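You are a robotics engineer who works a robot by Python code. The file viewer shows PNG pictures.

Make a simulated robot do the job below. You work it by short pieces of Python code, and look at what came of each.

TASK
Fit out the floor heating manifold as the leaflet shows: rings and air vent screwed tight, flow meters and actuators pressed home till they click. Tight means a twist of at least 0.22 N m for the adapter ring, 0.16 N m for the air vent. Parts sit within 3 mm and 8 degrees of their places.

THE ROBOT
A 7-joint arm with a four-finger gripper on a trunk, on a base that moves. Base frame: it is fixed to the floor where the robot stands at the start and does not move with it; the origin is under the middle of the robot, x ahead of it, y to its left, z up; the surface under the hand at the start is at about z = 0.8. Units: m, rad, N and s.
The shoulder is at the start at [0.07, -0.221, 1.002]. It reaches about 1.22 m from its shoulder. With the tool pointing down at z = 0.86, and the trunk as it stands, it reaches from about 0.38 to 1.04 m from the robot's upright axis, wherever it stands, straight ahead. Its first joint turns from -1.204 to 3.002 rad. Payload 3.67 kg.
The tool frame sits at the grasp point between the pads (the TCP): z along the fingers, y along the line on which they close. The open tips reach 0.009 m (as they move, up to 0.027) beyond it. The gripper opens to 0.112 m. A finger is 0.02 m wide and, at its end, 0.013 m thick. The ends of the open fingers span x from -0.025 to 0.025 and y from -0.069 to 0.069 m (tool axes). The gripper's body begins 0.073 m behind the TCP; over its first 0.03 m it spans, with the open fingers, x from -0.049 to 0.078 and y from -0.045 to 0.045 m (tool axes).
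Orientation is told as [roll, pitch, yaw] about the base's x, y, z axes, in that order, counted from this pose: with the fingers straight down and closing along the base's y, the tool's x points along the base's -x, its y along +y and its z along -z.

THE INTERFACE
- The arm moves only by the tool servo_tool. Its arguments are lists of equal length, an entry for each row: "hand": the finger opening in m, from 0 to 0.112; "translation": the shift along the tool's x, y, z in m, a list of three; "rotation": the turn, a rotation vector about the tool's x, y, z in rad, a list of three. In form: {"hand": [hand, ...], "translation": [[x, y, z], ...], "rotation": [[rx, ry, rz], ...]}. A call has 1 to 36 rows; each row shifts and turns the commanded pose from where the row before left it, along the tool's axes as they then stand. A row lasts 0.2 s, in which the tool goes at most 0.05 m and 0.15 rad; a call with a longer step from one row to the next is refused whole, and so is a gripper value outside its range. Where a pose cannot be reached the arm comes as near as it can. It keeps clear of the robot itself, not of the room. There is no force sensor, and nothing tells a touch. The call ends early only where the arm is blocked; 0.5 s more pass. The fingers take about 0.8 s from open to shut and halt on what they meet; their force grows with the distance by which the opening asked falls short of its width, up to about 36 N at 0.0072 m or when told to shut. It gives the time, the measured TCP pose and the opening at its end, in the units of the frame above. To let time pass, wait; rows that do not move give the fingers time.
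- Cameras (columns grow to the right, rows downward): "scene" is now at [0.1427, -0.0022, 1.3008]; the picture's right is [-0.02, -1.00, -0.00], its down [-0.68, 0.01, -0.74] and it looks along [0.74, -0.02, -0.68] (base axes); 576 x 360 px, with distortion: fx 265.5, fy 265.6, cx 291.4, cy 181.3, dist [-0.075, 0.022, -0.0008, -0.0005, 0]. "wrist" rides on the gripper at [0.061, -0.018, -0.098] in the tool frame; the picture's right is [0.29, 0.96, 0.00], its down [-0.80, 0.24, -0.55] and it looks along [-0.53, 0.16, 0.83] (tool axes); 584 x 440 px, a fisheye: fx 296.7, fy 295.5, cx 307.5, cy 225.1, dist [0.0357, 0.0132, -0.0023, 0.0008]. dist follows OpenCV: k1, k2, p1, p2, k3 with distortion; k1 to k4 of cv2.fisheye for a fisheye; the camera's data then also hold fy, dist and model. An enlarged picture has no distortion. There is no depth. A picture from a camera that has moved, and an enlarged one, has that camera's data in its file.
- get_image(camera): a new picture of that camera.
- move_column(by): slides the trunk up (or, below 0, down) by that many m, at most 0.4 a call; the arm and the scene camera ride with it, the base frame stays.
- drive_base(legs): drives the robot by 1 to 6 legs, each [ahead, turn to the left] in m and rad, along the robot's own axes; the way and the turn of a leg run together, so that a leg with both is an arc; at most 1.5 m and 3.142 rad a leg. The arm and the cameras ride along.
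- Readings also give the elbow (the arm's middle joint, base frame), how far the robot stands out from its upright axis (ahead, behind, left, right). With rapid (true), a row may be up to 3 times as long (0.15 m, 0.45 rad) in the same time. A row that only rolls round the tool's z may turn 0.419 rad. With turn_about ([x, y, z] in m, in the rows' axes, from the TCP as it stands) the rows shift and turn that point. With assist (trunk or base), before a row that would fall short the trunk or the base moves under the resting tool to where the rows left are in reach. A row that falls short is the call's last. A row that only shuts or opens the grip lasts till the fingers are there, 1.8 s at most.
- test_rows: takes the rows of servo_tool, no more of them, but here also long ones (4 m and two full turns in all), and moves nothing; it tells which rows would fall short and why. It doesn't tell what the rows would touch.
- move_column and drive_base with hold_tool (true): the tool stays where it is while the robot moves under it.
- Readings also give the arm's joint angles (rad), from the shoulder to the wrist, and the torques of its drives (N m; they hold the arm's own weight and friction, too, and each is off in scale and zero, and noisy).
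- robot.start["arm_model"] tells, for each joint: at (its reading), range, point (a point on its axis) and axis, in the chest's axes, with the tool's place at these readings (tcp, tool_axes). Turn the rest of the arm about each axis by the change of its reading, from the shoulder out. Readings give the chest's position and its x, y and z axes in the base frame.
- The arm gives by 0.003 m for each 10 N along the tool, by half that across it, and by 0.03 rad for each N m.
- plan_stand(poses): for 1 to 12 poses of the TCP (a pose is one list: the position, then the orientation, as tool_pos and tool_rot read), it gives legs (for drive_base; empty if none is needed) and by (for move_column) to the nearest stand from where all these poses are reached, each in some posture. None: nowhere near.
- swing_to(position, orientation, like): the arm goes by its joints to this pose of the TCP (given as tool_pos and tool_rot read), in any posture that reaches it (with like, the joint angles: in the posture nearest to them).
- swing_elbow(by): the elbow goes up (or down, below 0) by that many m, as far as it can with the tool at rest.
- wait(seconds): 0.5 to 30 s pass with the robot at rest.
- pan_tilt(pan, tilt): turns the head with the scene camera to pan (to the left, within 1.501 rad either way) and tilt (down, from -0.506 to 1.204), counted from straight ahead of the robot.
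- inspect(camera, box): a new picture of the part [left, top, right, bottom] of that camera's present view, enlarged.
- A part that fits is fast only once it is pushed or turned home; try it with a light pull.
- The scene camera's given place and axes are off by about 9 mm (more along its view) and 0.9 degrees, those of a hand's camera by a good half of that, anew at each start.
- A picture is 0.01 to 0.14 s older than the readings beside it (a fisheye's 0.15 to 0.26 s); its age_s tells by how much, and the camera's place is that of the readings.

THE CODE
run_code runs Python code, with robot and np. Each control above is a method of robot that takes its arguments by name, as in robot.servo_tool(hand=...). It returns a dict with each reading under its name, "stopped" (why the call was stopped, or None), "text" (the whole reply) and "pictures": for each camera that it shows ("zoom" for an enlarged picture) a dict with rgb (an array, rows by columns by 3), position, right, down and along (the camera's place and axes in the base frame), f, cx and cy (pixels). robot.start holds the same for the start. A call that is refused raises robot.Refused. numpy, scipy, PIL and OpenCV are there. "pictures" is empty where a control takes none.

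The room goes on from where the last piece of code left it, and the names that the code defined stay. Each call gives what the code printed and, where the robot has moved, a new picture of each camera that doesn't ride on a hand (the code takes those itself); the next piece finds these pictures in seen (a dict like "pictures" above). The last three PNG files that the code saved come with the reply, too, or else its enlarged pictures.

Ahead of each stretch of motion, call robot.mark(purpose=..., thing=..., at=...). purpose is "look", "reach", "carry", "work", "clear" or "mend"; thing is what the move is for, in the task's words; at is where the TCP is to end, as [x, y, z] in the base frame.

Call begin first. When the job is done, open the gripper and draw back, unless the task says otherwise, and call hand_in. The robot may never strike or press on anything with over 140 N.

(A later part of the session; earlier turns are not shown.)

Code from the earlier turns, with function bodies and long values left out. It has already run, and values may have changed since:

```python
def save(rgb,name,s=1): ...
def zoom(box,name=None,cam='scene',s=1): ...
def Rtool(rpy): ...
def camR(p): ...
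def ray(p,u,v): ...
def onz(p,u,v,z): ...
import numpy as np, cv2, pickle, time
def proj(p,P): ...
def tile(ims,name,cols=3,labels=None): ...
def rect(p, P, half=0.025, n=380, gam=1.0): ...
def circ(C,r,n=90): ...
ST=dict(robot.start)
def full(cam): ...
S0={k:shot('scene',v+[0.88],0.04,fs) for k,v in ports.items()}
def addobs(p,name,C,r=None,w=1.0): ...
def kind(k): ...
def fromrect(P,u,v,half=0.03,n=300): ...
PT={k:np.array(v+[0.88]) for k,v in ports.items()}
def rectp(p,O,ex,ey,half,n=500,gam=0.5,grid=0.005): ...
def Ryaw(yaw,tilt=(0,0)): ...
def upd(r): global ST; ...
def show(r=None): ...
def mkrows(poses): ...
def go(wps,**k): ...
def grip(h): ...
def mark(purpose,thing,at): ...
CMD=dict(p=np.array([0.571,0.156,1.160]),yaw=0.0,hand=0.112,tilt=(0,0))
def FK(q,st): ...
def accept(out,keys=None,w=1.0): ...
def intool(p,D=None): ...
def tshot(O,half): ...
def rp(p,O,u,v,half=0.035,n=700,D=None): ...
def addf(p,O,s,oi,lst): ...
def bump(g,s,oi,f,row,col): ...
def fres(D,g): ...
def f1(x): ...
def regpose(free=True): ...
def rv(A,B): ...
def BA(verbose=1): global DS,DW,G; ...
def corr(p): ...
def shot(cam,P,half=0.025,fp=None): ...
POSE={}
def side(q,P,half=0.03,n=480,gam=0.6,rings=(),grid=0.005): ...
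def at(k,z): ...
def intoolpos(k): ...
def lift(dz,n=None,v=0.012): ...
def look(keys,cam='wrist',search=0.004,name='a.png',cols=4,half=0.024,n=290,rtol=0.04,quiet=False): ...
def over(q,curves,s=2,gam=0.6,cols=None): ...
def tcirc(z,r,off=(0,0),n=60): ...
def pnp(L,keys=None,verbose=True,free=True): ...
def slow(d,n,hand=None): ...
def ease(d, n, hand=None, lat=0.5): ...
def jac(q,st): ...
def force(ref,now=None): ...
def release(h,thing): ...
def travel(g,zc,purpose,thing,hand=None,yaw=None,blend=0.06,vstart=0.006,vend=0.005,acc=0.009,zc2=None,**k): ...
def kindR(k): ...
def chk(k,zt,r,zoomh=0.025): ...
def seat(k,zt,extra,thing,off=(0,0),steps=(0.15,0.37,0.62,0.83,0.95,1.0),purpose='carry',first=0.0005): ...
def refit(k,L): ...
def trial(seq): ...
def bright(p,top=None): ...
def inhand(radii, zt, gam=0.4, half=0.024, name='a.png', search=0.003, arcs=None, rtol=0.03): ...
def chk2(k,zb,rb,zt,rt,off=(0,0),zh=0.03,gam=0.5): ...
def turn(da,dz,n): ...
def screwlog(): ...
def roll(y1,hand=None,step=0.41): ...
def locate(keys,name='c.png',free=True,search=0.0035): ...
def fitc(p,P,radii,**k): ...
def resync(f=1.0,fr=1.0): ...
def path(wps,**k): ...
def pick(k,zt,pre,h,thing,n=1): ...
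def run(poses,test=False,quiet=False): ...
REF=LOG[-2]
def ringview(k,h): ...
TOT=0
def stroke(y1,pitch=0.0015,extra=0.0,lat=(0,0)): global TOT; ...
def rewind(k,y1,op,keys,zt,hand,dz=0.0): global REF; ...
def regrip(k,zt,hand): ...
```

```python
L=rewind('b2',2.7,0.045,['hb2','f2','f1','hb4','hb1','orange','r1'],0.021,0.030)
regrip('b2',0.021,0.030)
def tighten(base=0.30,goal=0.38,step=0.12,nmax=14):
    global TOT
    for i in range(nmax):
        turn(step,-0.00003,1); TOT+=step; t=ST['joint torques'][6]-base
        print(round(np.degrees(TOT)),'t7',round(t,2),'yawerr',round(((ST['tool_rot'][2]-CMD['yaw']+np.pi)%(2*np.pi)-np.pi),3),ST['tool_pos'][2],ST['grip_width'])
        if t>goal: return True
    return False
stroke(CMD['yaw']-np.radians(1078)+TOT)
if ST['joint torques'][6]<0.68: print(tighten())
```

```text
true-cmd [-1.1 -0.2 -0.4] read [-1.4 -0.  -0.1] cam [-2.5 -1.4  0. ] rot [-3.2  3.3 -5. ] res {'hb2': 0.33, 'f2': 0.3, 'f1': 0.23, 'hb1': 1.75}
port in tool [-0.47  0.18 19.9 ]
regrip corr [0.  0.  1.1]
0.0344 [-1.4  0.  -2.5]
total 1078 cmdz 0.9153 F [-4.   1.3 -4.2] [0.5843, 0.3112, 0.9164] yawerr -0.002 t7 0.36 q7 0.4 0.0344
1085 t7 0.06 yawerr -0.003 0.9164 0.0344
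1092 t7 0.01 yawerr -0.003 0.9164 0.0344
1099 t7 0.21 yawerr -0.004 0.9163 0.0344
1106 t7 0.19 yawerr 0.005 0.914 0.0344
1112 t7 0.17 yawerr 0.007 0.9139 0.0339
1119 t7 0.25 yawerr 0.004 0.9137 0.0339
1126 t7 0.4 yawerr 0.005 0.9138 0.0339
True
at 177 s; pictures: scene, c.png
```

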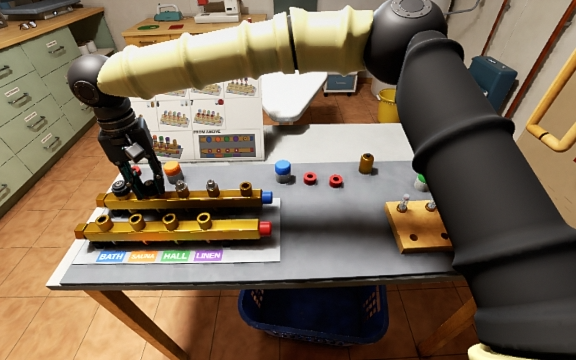

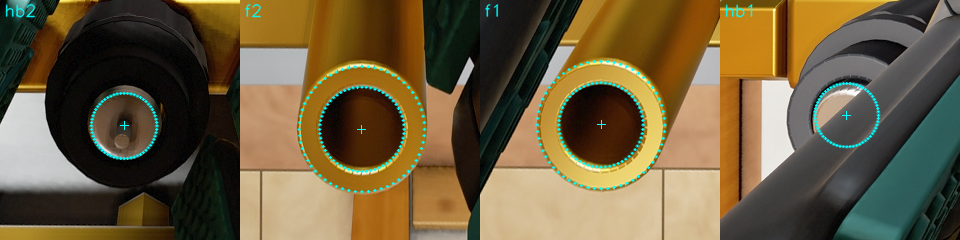

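```python
ts=[]
for i in range(2): upd(robot.wait(seconds=0.5)); ts.append(ST['joint torques'][6])
print(ts)
CMD['hand']=0.028
print(tighten(goal=0.5,step=0.06,nmax=5))
ts=[]
for i in range(2): upd(robot.wait(seconds=0.5)); ts.append(ST['joint torques'][6])
print(ts)
# rack and right-hand parts
f0=corr(dict(robot.start['pictures']['scene'],cam='scene'))
q=corr(S0['m1']); print('rack back left',onz(q,8+90,897-716,0.8355))
q=corr(S0['i1']); print('rack front left',onz(q,492-400+90,657-358,0.8355))
q=corr(S0['r4']); print('rack front right',onz(q,187+90,671-358,0.8355))
q=corr(S0['k4']); print('rack back edge',onz(q,880-800+90,262,0.8355),onz(q,1130-800+90,257,0.8355))
print({k:PT[k] for k in ('k3','k4','purple','green','m1','m4','r4')})
```

```text
[0.67, 0.59]
1130 t7 0.54 yawerr 0.013 0.9138 0.0339
True
[0.73, 0.65]
rack back left [ 0.577  -0.2311  0.8355]
rack front left [ 0.4471 -0.2314  0.8355]
rack front right [ 0.4489 -0.5007  0.8355]
rack back edge [ 0.5787 -0.4371  0.8355] [ 0.5782 -0.4896  0.8355]
{'k3': array([ 0.6962, -0.4926,  0.8341]), 'k4': array([ 0.6149, -0.4881,  0.8341]), 'purple': array([ 0.6173, -0.4159,  0.8641]), 'green': array([ 0.6485, -0.3569,  0.8641]), 'm1': array([ 0.5543, -0.2613,  0.8395]), 'm4': array([ 0.5555, -0.4713,  0.8395]), 'r4': array([ 0.4897, -0.5367,  0.8301])}
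at 180 s; pictures: scene
```

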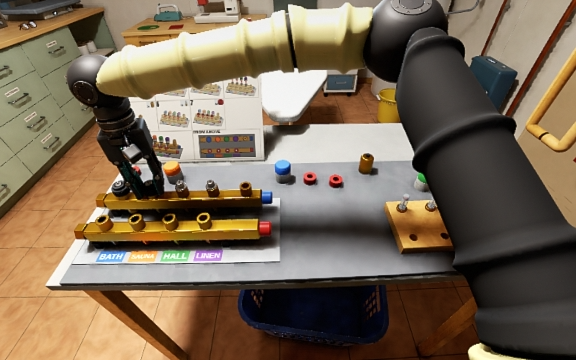

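```python
release(0.046,'adapter ring')
upd(robot.wait(seconds=0.5)); P=regpose(); P['p']=(P['rp']+P['kp'])/2; resync(0.7)
g=np.array([PT['k3'][0],PT['k3'][1],0.8455])
p0=CMD['p'].copy(); ps=path([[p0[0],p0[1],0.985],[g[0],g[1],0.955],g],hand=0.056,yaw=0.0,vstart=0.006,vend=0.005,acc=0.009,ywin=(0.1,0.8),hwin=(0.15,0.6),blend=0.06)
t=run(ps,test=True)['text']; print(len(ps),t); assert 'every' in t
mark('reach','adapter ring',g); run(ps)
L=locate(['k3','k4'],search=0.006)
print(intoolpos('k3')*1000,L['k3'][3])
def kview(k):
    z=tshot([0,0,0.012],0.025); zb=bright(z,25); rt=PT[k]
    return over(corr(zb),[circ(rt,0.0134),circ(rt,0.0084),circ(rt-[0,0,0.007],0.018)],1.2,0.7)
z=shot('scene',PT['b2']+[0,0,0.005],0.03); rt=PT['b2']+[0,0,0.012]
tile([kview('k3'),over(corr(z),[circ(rt,0.0134),circ(rt-[0,0,0.021],0.0183),circ(PT['hb2'],0.0066)],1.3,0.5)],'a.png',2)
```

```text
24 every row is in reach
t 187.1 pos [0.6959, -0.4917, 0.8498] err [-0.3  0.9  4.3] rot [-0.003, -0.003, 0.001] grip 0.0561 stop None
   q [1.962, 1.237, 1.215, 1.787, -1.449, -1.555, 0.527] tau [45.38, -15.92, 19.98, -3.37, 0.07, -0.13, 0.35] chest z 1.0073
true-cmd [-0.5  0.1  3. ] read [-0.2  0.9  4.4] cam [-0.8 -0.2  2.7] rot [-0.1 -1.4 -0.8] res {'k3': 0.01}
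[-0.4319 -0.0816 14.3762] [0.0132 0.0088]
at 188 s; pictures: scene, c.png, a.png
```

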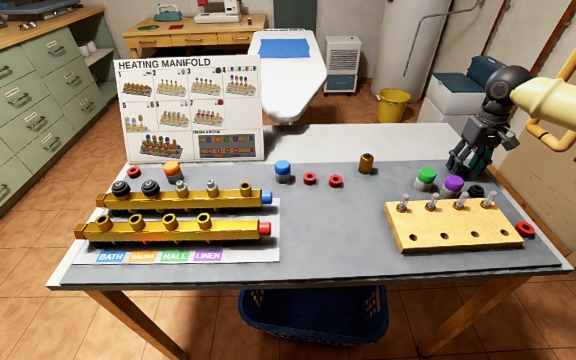

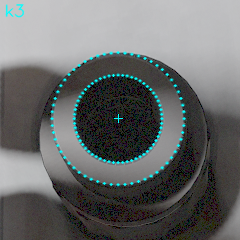

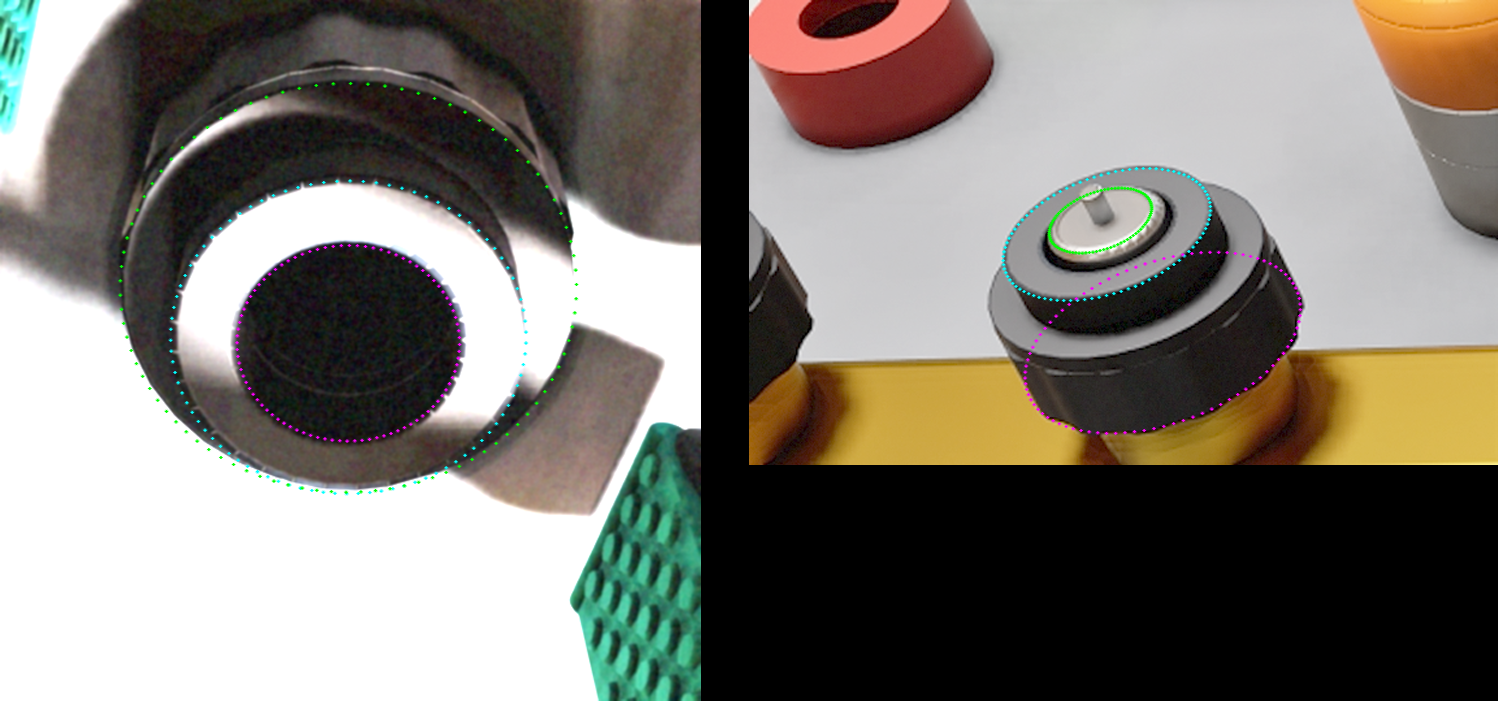

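```python
resync(0.8)
pick('k3',0.0085,0.044,0.029,'adapter ring',n=2)
upd(robot.wait(seconds=0.5)); regpose(); C,C2,v=inhand([0.0134,0.0084],0.0085,name='b.png')
def carry(h,zc,thing,yaw,zc2=None,ywin=(0.08,0.92),blend=0.05,vstart=0.004,acc=0.008,purpose='carry',hand=None,hwin=(0.15,0.6)):
    p0=CMD['p'].copy(); ps=path([[p0[0],p0[1],zc],[h[0],h[1],zc2 or zc],h],yaw=yaw,hand=hand,hwin=hwin,vstart=vstart,vend=0.005,acc=acc,ywin=ywin,blend=blend)
    t=run(ps[:36],test=True)['text']; print(len(ps),t); assert 'every' in t
    mark(purpose,thing,h); run(ps)
b=PT['b3']
carry([b[0]+0.001,b[1],0.937],0.985,'adapter ring',4.25)
L=locate(['f2','f3','hb4','ib4','orange','b5','f4'])
print('port in tool',intoolpos('b3')*1000)
C,C2,v=inhand([0.0134,0.0084],0.0085,name=None)
chk2('b3',0.0295,0.0183,0.0085,0.0134,C[:2])
```

```text
pick corr [ 0.4 -0.1 -5.9]
t 189.2 pos [0.6967, -0.4931, 0.8432] err [ 0.4 -0.5  1.2] rot [0.002, -0.002, 0.001] grip 0.0349 stop None
   q [1.957, 1.237, 1.21, 1.787, -1.45, -1.548, 0.525] tau [45.46, -15.34, 20.05, -3.12, -0.06, -0.12, 0.3] chest z 1.0073
in hand at [-0.61  0.3   8.5 ] r [13.19  8.73] by size [0.01 0.11 7.4 ]
39 every row is in reach
t 198.9 pos [0.586, 0.2405, 0.9372] err [ 0.7 -2.1  0.2] rot [0.003, 0.0, -2.033] grip 0.0349 stop None
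   q [1.789, 0.103, 1.642, 1.717, -1.342, -1.632, -2.62] tau [63.8, 3.83, 20.19, -4.15, -0.02, -0.1, 0.31] chest z 1.0057
true-cmd [ 0.7 -1.3 -0.4] read [ 1.  -2.   0.2] cam [-1.5 -1.9 -1. ] rot [-1.7 -1.6  0.2] res {'f2': 0.17, 'f3': 0.08, 'hb4': 0.13, 'ib4': 0.53, 'b5': 0.58, 'f4': 3.38}
port in tool [ 0.4277 -2.166  42.3832]
in hand at [-0.53 -0.05  8.5 ] r [13.26  8.46] by size [-0.63 -0.02  8.67]
at 199 s; pictures: scene, b.png, c.png, a.png
```

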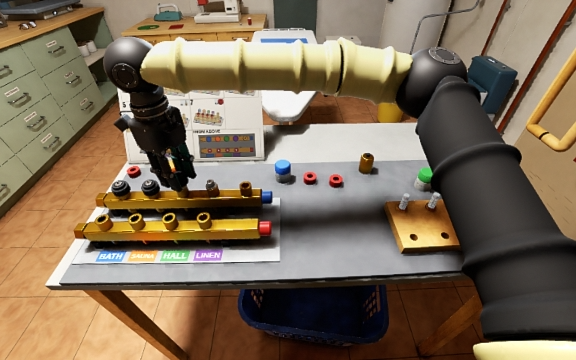

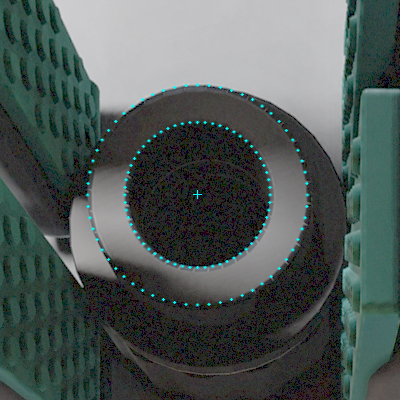

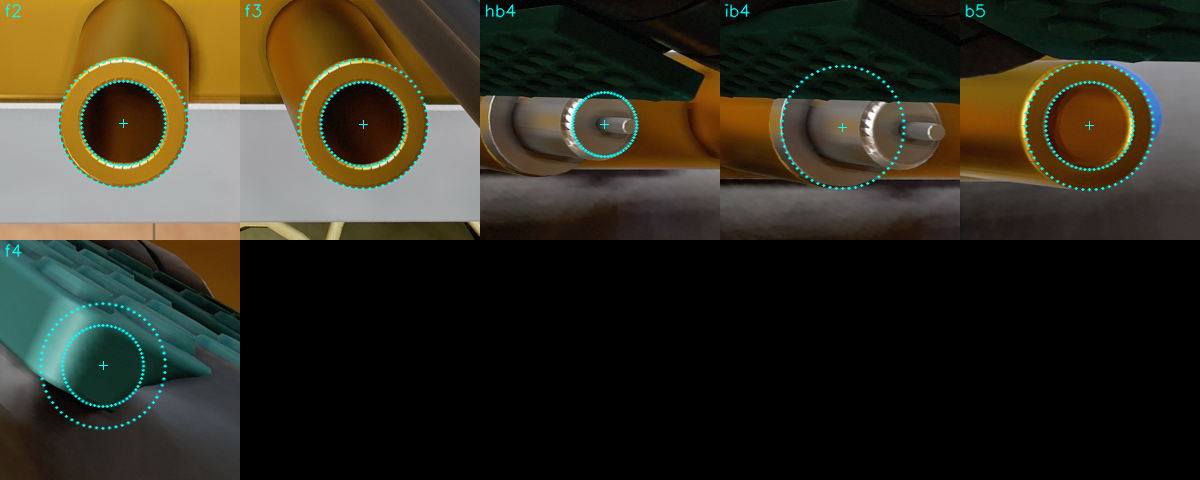

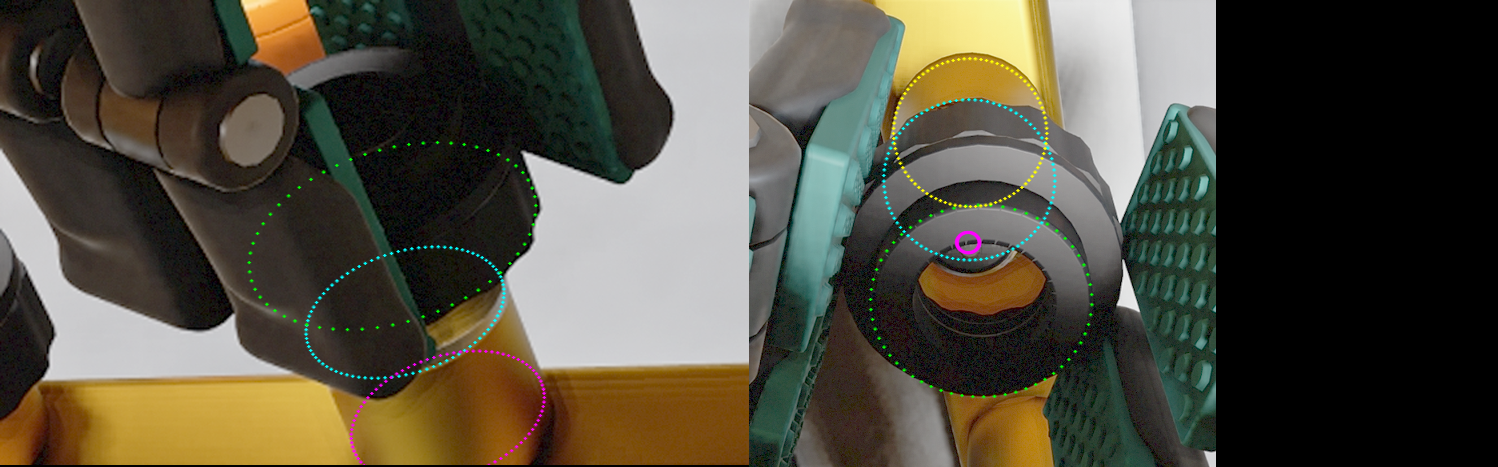

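```python
P=POSE[ST['time']]; d=PT['b3']-(P['p']+P['R']@[-0.0003,0,0.0345]); resync(0.7)
mark('carry','adapter ring',CMD['p']+d-[0,0,0.011])
run(ease(d,3))
L=locate(['f2','f3','hb4','b5'])
print('port in tool',intoolpos('b3')*1000)
C,C2,v=inhand([0.0134,0.0084],0.0085,name=None)
chk2('b3',0.0295,0.0183,0.0085,0.0134,C[:2])
```

```text
t 200.2 pos [0.5835, 0.2419, 0.9283] err [-0.7 -1.4 -0.5] rot [0.001, -0.001, -2.033] grip 0.0349 stop None
   q [1.785, 0.099, 1.634, 1.724, -1.347, -1.621, -2.613] tau [62.58, 2.47, 19.74, -4.28, -0.01, -0.06, 0.32] chest z 1.0057
true-cmd [-0.8 -0.   0. ] read [-0.8 -1.3 -0.4] cam [-3.6  0.6 -0.5] rot [ 1.9  0.9 -1. ] res {'f2': 0.23, 'f3': 0.09, 'hb4': 1.32, 'b5': 0.41}
port in tool [-0.2117  1.1272 34.6535]
in hand at [-0.52 -0.01  8.5 ] r [13.27  8.47] by size [-0.58  0.01  8.6 ]
at 201 s; pictures: scene, c.png, a.png
```

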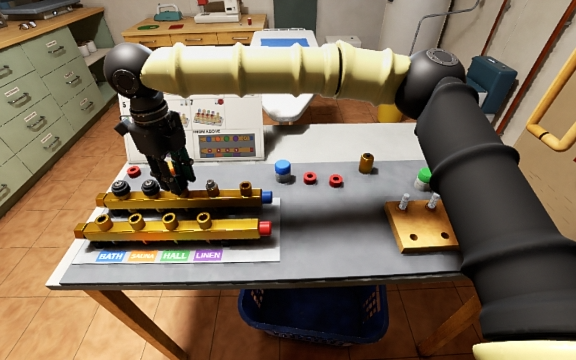

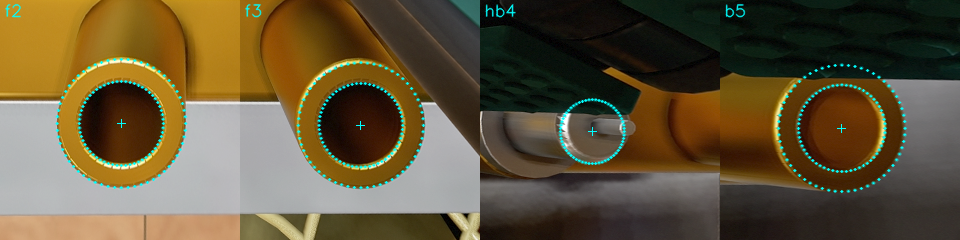

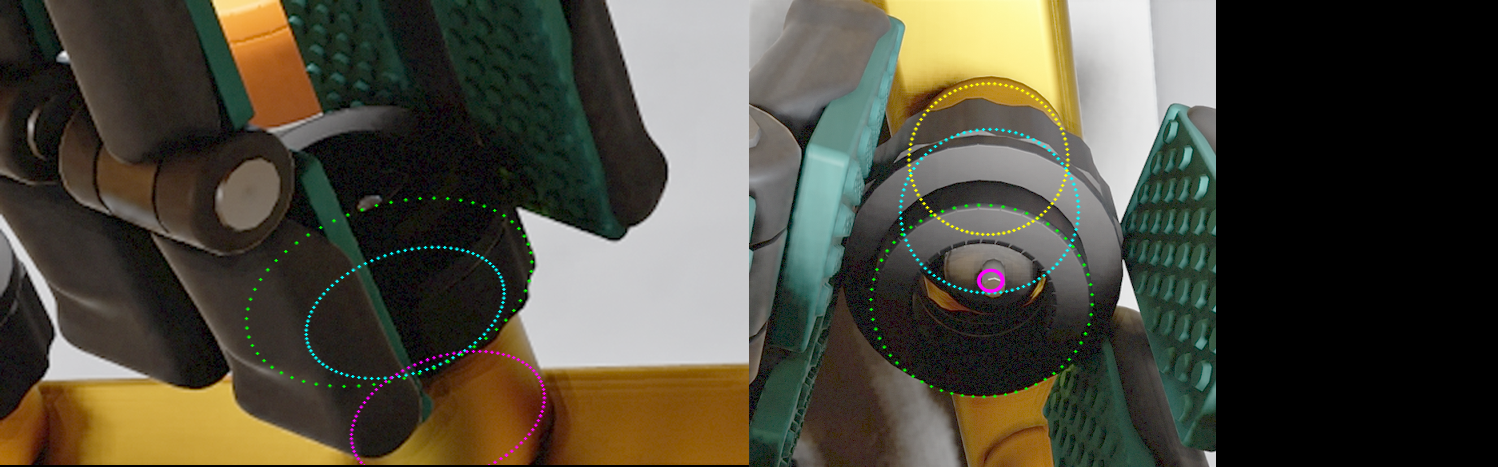

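```python
REF=seat('b3',0.025,0.002,'adapter ring',off=(-0.0004,0.0001),steps=(0.2,0.5,0.8,1.0))
L=locate(['hb3','f2','f3','b5'],free=False); print('port in tool',intoolpos('b3')*1000, force(REF))
C,C2,v=inhand([0.0134,0.0084],0.0085,name=None)
ringview('b3',0.0165)
```

```text
seat corr [ 1.  -0.3 -9.7]
t 202.0 pos [0.5844, 0.2414, 0.92] err [-0.8 -1.7  2.8] rot [0.005, 0.0, -2.033] grip 0.0345 stop None
   q [1.78, 0.101, 1.62, 1.73, -1.358, -1.607, -2.613] tau [54.4, 1.38, 15.08, -1.87, 0.88, -0.02, 0.26] chest z 1.0059
force [ 3.7  0.3 11.7]
true-cmd [-0.9 -0.1  2.5] read [-0.8 -1.7  2.7] cam [-2.   0.2  3. ] rot [ 1.7 -4.6  0. ] res {'hb3': 0.14, 'f2': 0.32, 'f3': 0.08, 'b5': 0.22}
port in tool [-0.3697  0.0148 25.5065] [ 3.4 -0.1 10.8]
in hand at [-0.38  0.22  8.5 ] r [13.21  7.77] by size [-3.08  1.04 13.32]
at 205 s; pictures: scene, c.png, a.png
```

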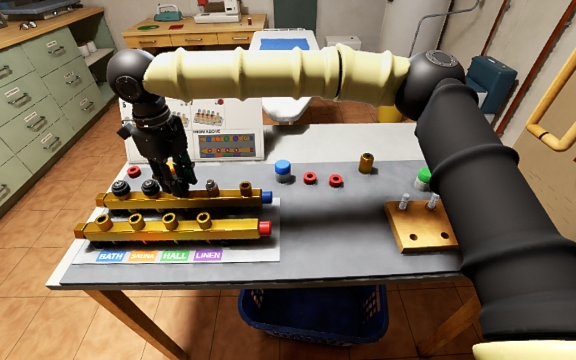

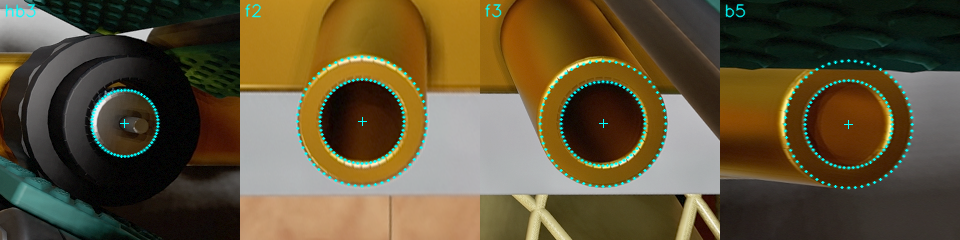

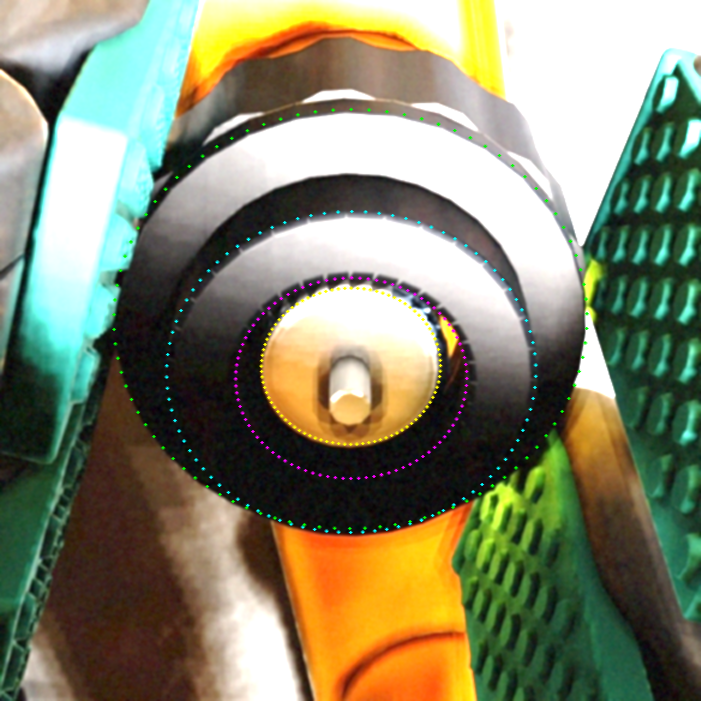

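```python
TOT=0; mark('work','adapter ring',CMD['p']-[0,0,0.0045])
stroke(-1.35,extra=-0.0005)
L=rewind('b3',4.25,0.045,['hb3','f2','f3','b5','hb4'],0.0235,0.030,dz=0.0015)
ringview('b3',0.0151)
regrip('b3',0.0235,0.029)
stroke(-1.35,extra=0.0003)
```

```text
total 321 cmdz 0.9163 F [-8.6 -3.   8.4] [0.5844, 0.2421, 0.9177] yawerr -0.001 t7 0.14 q7 2.667 0.0345
true-cmd [-0.7  1.3 -0.6] read [-1.1  1.1 -0.7] cam [-2.   0.6 -0.7] rot [ 2.2 -0.1  1. ] res {'hb3': 0.26, 'f2': 0.3, 'f3': 0.08, 'b5': 0.34, 'hb4': 0.09}
port in tool [-1.62  0.56 23.01]
regrip corr [-0.2 -1.7  0. ]
0.0354 [4.7 6.3 1.4]
total 642 cmdz 0.9162 F [-4.1  5.5  0.5] [0.583, 0.2433, 0.9153] yawerr 0.001 t7 0.32 q7 2.684 0.0354
at 217 s; pictures: scene, c.png, a.png
```

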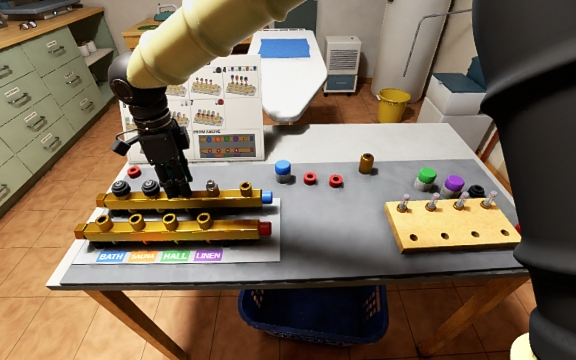

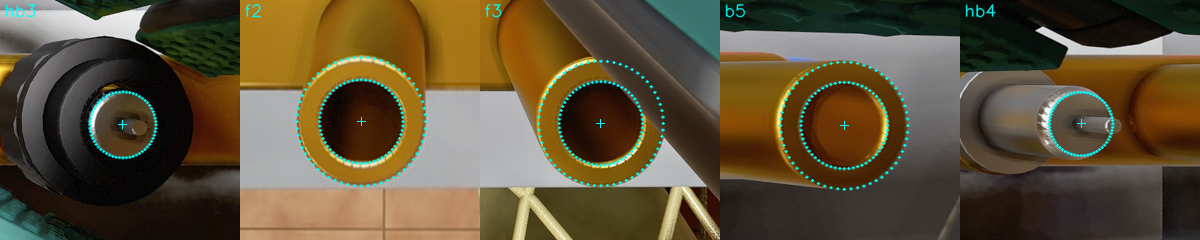

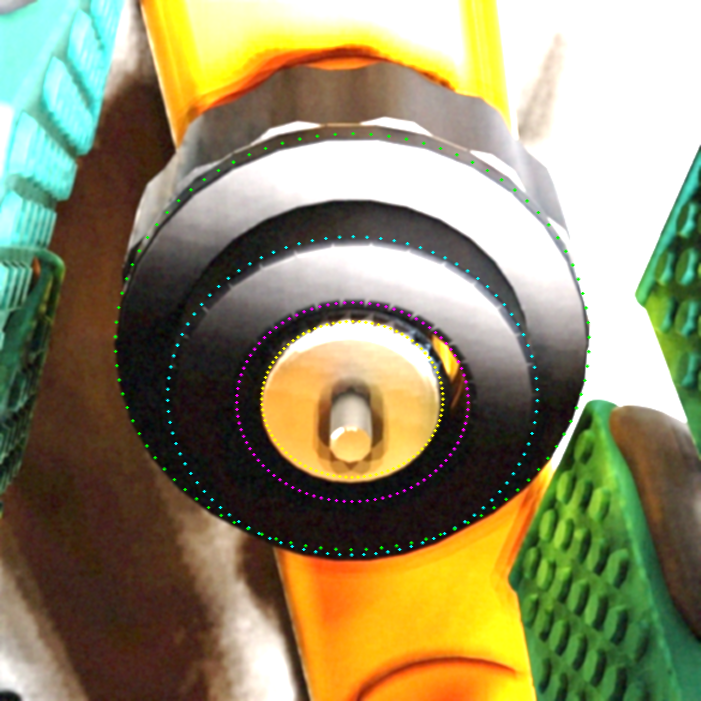

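```python
L=rewind('b3',4.25,0.045,['hb3','f2','f3','b5','hb4'],0.022,0.030,dz=0.0)
regrip('b3',0.022,0.029)
stroke(-1.35,extra=0.0003)
assert ST['joint torques'][6]<0.55
L=rewind('b3',2.9,0.045,['hb3','f2','f3','f4','b5','hb4'],0.021,0.030)
ringview('b3',0.0125)
```

```text
true-cmd [-1.6  2.2 -1.2] read [-2.9  0.5 -0.7] cam [-2.9  1.7 -1.8] rot [3.5 0.7 2.6] res {'hb3': 0.28, 'f2': 0.27, 'f3': 0.16, 'b5': 0.45, 'hb4': 0.04}
port in tool [-0.43  1.21 20.79]
regrip corr [ 0.9 -0.9  1.2]
0.0351 [-0.1  1.  -0.9]
total 963 cmdz 0.9157 F [-9.2  5.3 -2.4] [0.5837, 0.2419, 0.9135] yawerr -0.004 t7 0.24 q7 2.695 0.0351
true-cmd [-0.2  0.6 -0.8] read [-0.5 -0.7 -0.5] cam [-2.1 -1.3 -0.8] rot [-7.5  0.1 -0.4] res {'hb3': 0.32, 'f2': 1.29, 'f3': 0.11, 'f4': 5.06, 'hb4': 0.98}
port in tool [-1.74 -1.37 20.8 ]
at 229 s; pictures: scene, c.png, a.png
```

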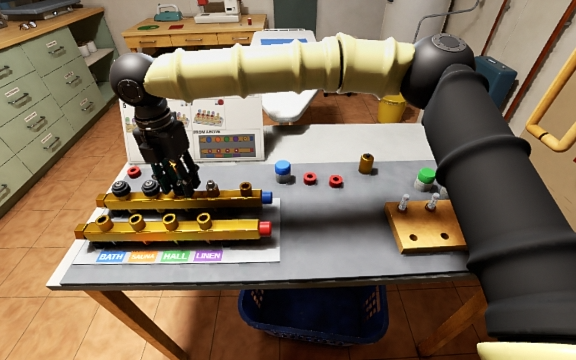

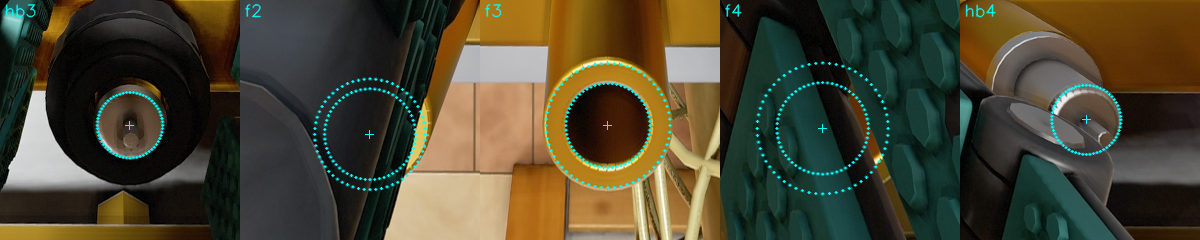

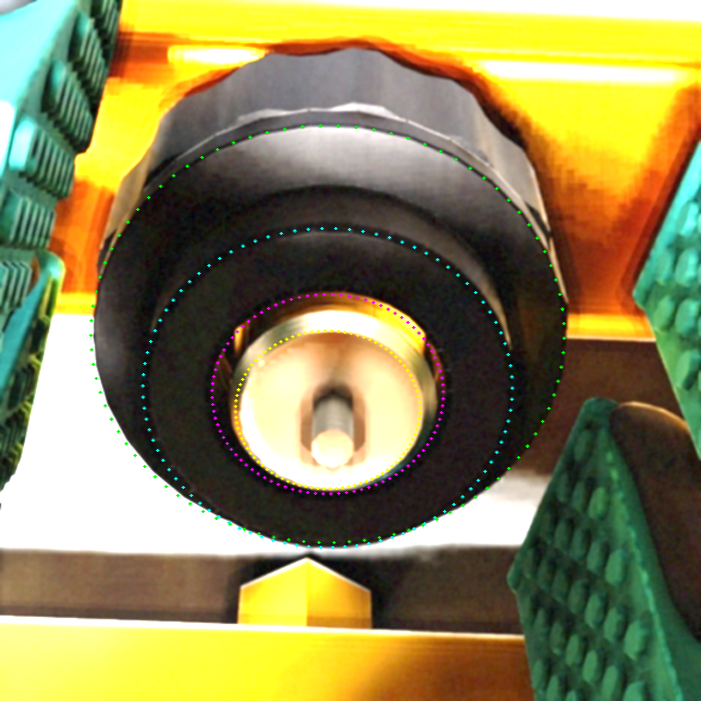

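```python
regrip('b3',0.021,0.0285)
stroke(CMD['yaw']-np.radians(1088)+TOT)
if ST['joint torques'][6]<0.75: print(tighten(goal=0.45,step=0.10))
upd(robot.wait(seconds=0.5)); print(ST['joint torques'][6])
```

```text
regrip corr [-1.4  1.7  0. ]
0.0344 [ 3.6 -0.3  0.6]
total 1088 cmdz 0.9152 F [ 3.2 -2.6 -0.1] [0.5841, 0.2427, 0.9142] yawerr 0.005 t7 0.5 q7 0.831 0.0344
1094 t7 0.34 yawerr 0.008 0.9147 0.0339
1099 t7 0.25 yawerr 0.005 0.9147 0.0336
1105 t7 0.4 yawerr 0.005 0.9147 0.0336
1111 t7 0.49 yawerr 0.012 0.9147 0.0336
True
0.81
at 235 s; pictures: scene
```

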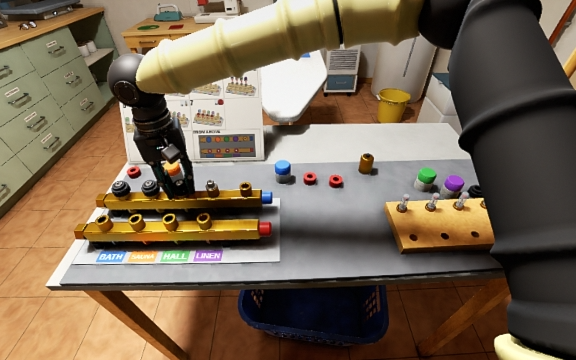

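```python
def letgo(h,thing):
    release(h,thing); upd(robot.wait(seconds=0.5)); P=regpose(); P['p']=(P['rp']+P['kp'])/2; resync(0.7)
letgo(0.046,'adapter ring')
carry([PT['k4'][0]+0.0005,PT['k4'][1]-0.0005,0.859],0.985,'adapter ring',0.0,zc2=0.96,purpose='reach',hand=0.047,ywin=(0.1,0.8),blend=0.06,vstart=0.006,acc=0.009)
L=locate(['k4','k3','purple','m4'][:1],search=0.006)
print(intoolpos('k4')*1000,L['k4'][3])
z=shot('scene',PT['b3']+[0,0,0.005],0.03); rt=PT['b3']+[0,0,0.012]
tile([kview('k4'),over(corr(z),[circ(rt,0.0134),circ(rt-[0,0,0.021],0.0183),circ(PT['hb3'],0.0066)],1.3,0.5)],'a.png',2)
z=shot('scene',PT['k4']+[0,0.02,0.03],0.07); save(255*(z['rgb']/255.)**0.6,'b.png',1.6)
```

```text
23 every row is in reach
t 240.7 pos [0.6131, -0.4903, 0.8582] err [-2.3 -1.7 -0.8] rot [0.002, -0.004, -0.003] grip 0.046 stop None
   q [2.211, 1.363, 0.998, 1.984, -1.436, -1.571, 0.59] tau [36.38, -24.29, 18.99, -2.53, -0.08, -0.05, 0.33] chest z 1.0065
true-cmd [-3.3 -1.4 -1.5] read [-2.3 -1.5 -0.8] cam [-3.1 -1.3 -1.6] rot [ 2.3 -3.6 -6.6] res {'k4': 0.06}
[-2.7358  1.8813 23.4414] [0.0133 0.0089]
at 241 s; pictures: scene, c.png, a.png, b.png
```

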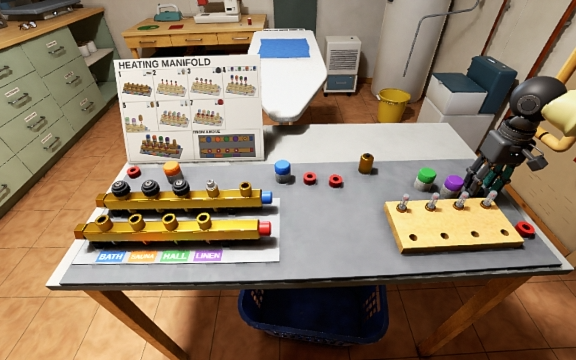

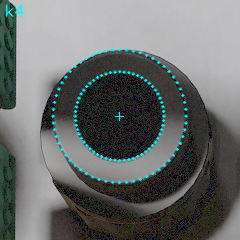

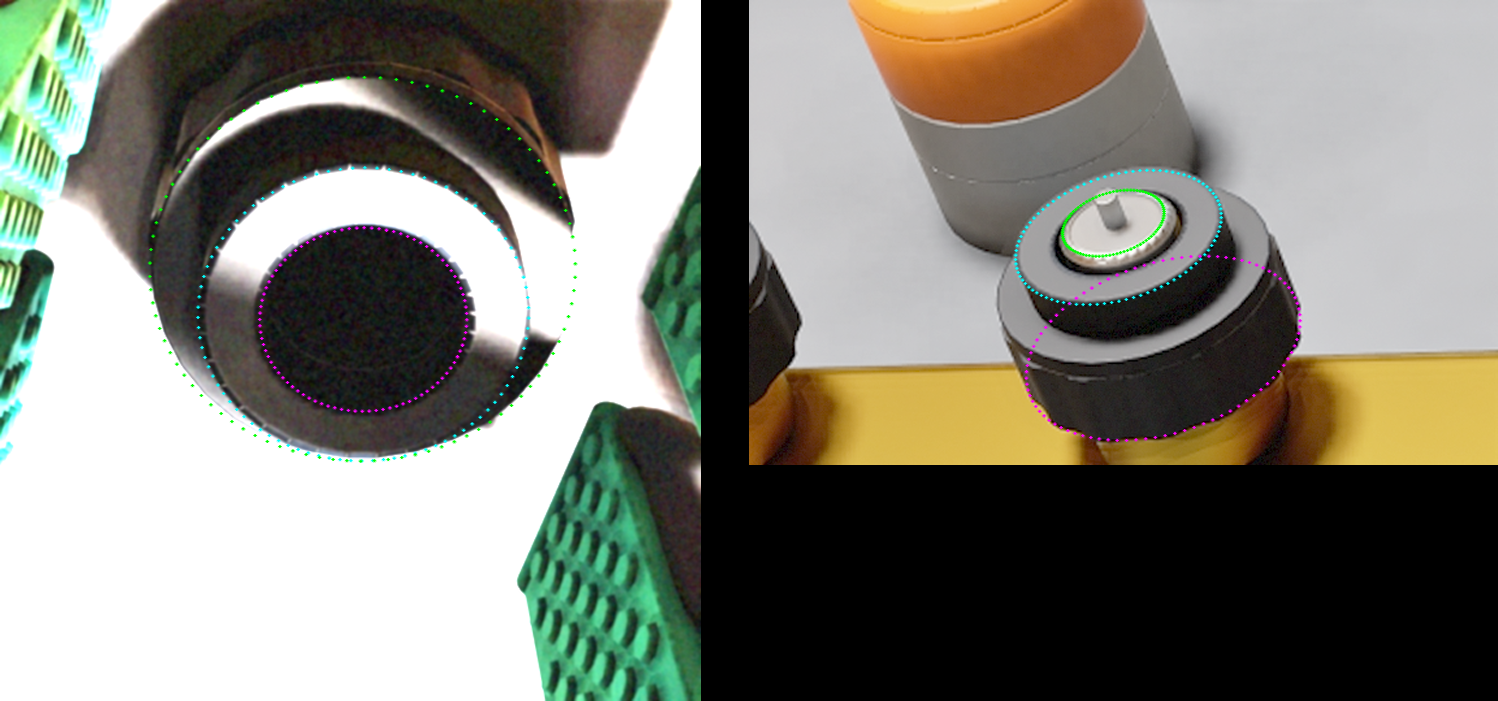

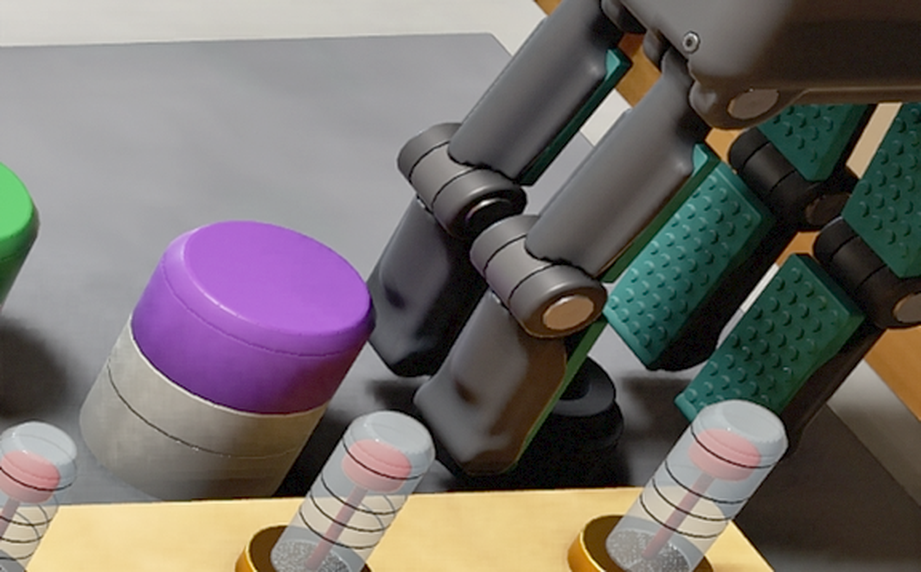

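```python
P=POSE[ST['time']]; d=PT['k4']-(P['p']+P['R']@[0,0,0.0095]); resync(0.8)
mark('reach','adapter ring',CMD['p']+d)
run(ease(d,3))
L=locate(['k4'],search=0.004); print(intoolpos('k4')*1000,L['k4'][3])
assert np.linalg.norm(intoolpos('k4')[:2])<0.003
pick('k4',0.0085,0.043,0.029,'adapter ring')
upd(robot.wait(seconds=0.5)); regpose(); C,C2,v=inhand([0.0134,0.0084],0.0085,name='b.png')
```

```text
t 242.7 pos [0.6167, -0.4872, 0.8442] err [1.1 0.7 0.3] rot [0.002, -0.005, -0.003] grip 0.046 stop None
   q [2.196, 1.354, 0.986, 1.981, -1.445, -1.543, 0.593] tau [36.91, -24.35, 19.32, -3.03, 0.13, -0.17, 0.35] chest z 1.0065
true-cmd [1.3 0.6 0.4] read [1.1 0.7 0.4] cam [1.9 0.5 0.5] rot [0.1 0.1 0.9] res {'k4': 0.01}
[ 1.9551 -0.8918 10.1601] [0.0131 0.0088]
pick corr [-2.  -0.9 -1.7]
t 244.0 pos [0.6153, -0.4879, 0.8434] err [1.7 0.9 1.2] rot [0.002, -0.004, -0.003] grip 0.0335 stop None
   q [2.197, 1.36, 0.984, 1.988, -1.447, -1.543, 0.593] tau [35.86, -24.99, 18.88, -2.83, 0.21, -0.01, 0.31] chest z 1.0065
in hand at [-0.28  0.06  8.5 ] r [13.02  8.71] by size [-0.11  0.01  8.18]
at 245 s; pictures: scene, c.png, b.png
```

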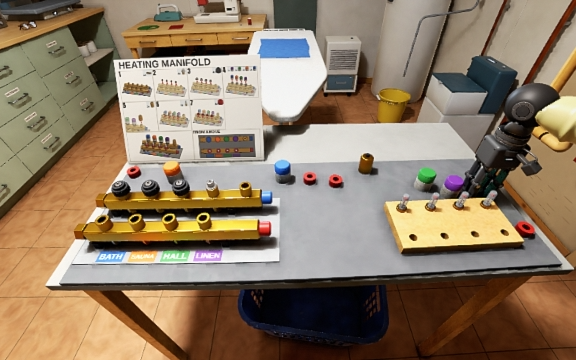

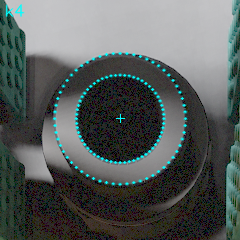

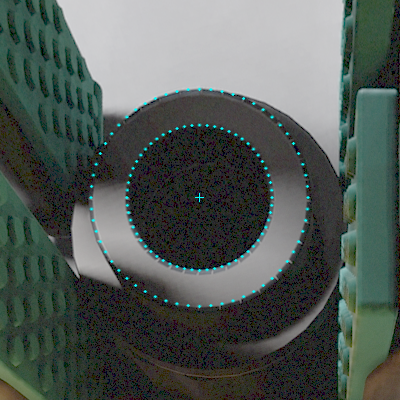

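```python
b=PT['b4']; resync(0.5)
carry([b[0],b[1],0.935],0.985,'adapter ring',4.25,ywin=(0.1,0.92))
L=locate(['f3','f4','b5','hb3','blue'])
print('port in tool',intoolpos('b4')*1000)
C,C2,v=inhand([0.0134,0.0084],0.0085,name=None)
chk2('b4',0.0295,0.0183,0.0085,0.0134,C[:2])
```

```text
39 every row is in reach
t 256.9 pos [0.5803, 0.1736, 0.9305] err [-4.1  1.  -4.5] rot [0.002, -0.007, -2.025] grip 0.0335 stop None
   q [1.878, 0.234, 1.539, 1.848, -1.271, -1.534, -2.653] tau [60.02, 2.51, 18.67, -6.07, -0.09, -0.01, 0.35] chest z 1.0064
true-cmd [-4.4  1.8 -5. ] read [-4.2  1.3 -4.9] cam [-5.9  1.2 -4.7] rot [-5.1 -0.5 10.7] res {'f3': 0.1, 'f4': 0.23, 'b5': 0.24, 'blue': 1.09}
port in tool [ 0.4506  4.6518 35.8981]
in hand at [-0.23 -0.11  8.5 ] r [13.18  8.7 ] by size [ 0.26 -0.26  7.63]
at 257 s; pictures: scene, c.png, a.png
```

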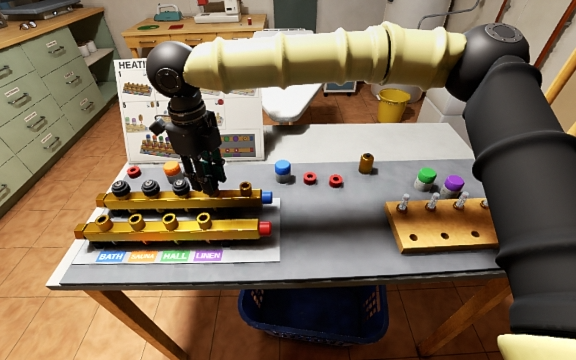

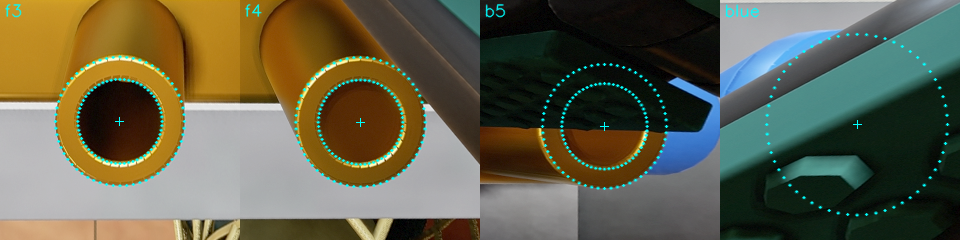

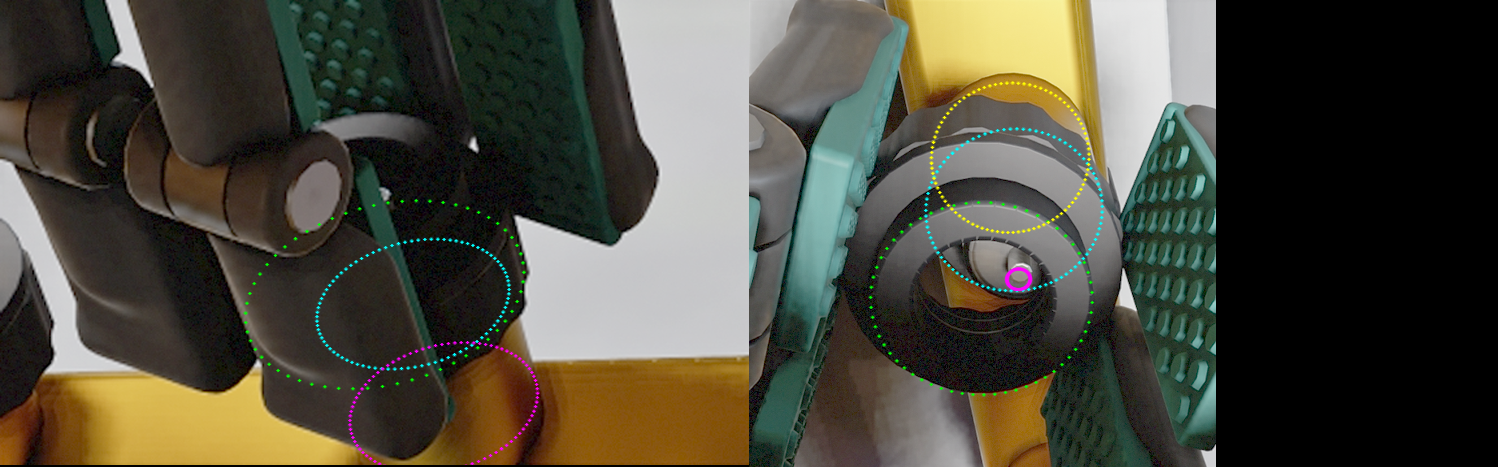

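```python
P=POSE[ST['time']]; d=PT['b4']-(P['p']+P['R']@[0.0,0,0.035]); resync(0.9)
mark('carry','adapter ring',CMD['p']+d-[0,0,0.011])
go([CMD['p']+d],vstart=0.003,vend=0.003)
L=locate(['f3','f4','b5'])
print('port in tool',intoolpos('b4')*1000)
C,C2,v=inhand([0.0134,0.0084],0.0085,name=None)
chk2('b4',0.0295,0.0183,0.0085,0.0134,C[:2])
```

```text
t 257.8 pos [0.5846, 0.1718, 0.9292] err [-0.2 -0.8 -0.5] rot [-0.004, 0.003, -2.03] grip 0.0335 stop None
   q [1.876, 0.239, 1.538, 1.845, -1.272, -1.527, -2.662] tau [60.96, 2.71, 19.34, -5.65, 0.0, -0.06, 0.32] chest z 1.0063
true-cmd [-0.8 -0.2 -0.2] read [-0.2 -0.9 -0.7] cam [-1.8 -0.2 -0.8] rot [ 4.  -1.3 -4.4] res {'f3': 0.15, 'f4': 0.09, 'b5': 0.61}
port in tool [ 0.1977  0.2572 35.3162]
in hand at [-0.05  0.25  8.5 ] r [13.22  8.58] by size [0.15 0.19 8.14]
at 258 s; pictures: scene, c.png, a.png
```

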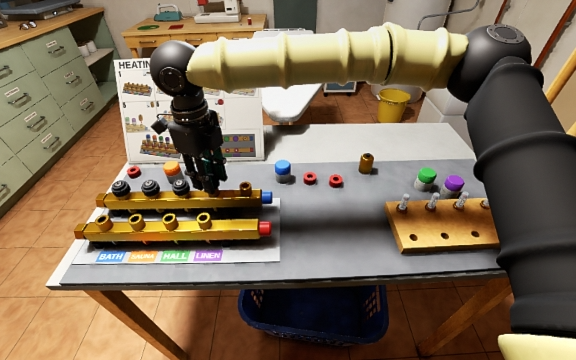

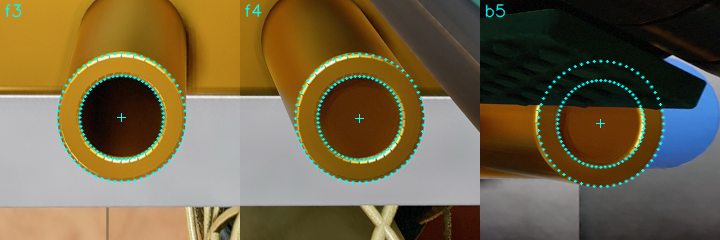

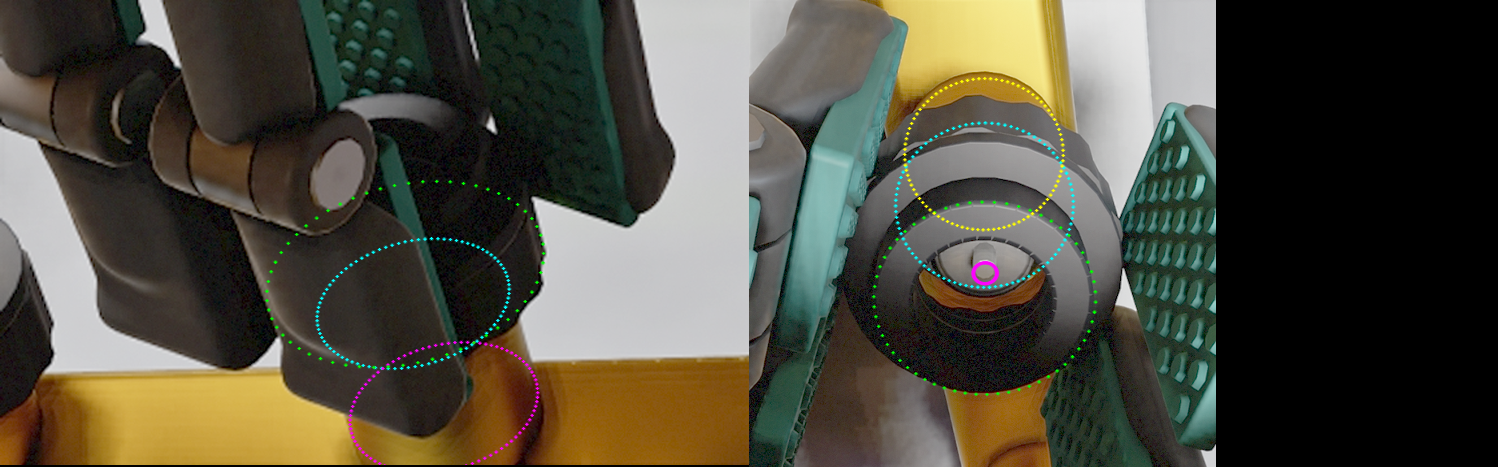

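```python
REF=seat('b4',0.025,0.002,'adapter ring',off=(-0.0002,0.0001),steps=(0.2,0.5,0.8,1.0))
L=locate(['hb4','f3','f4','b5'],free=False); print('port in tool',intoolpos('b4')*1000, force(REF))
ringview('b4',0.0165)
```

```text
seat corr [  0.3   0.3 -10.3]
t 259.6 pos [0.5847, 0.1731, 0.9202] err [-0.4  0.2  2.9] rot [-0.004, -0.003, -2.026] grip 0.034 stop None
   q [1.869, 0.236, 1.525, 1.845, -1.279, -1.518, -2.663] tau [58.74, 3.27, 16.63, -9.03, -2.0, 0.3, 0.28] chest z 1.0079
force [-8.6 -2.1  5.2]
true-cmd [-0.8 -0.2  2.3] read [-0.4  0.3  2.9] cam [-0.7 -0.5  2. ] rot [-0.   3.9 -2.6] res {'hb4': 0.37, 'f3': 0.1, 'f4': 0.07, 'b5': 0.63}
port in tool [-0.054   0.221  25.5233] [-10.6  -3.2   6.2]
at 260 s; pictures: scene, c.png, a.png
```

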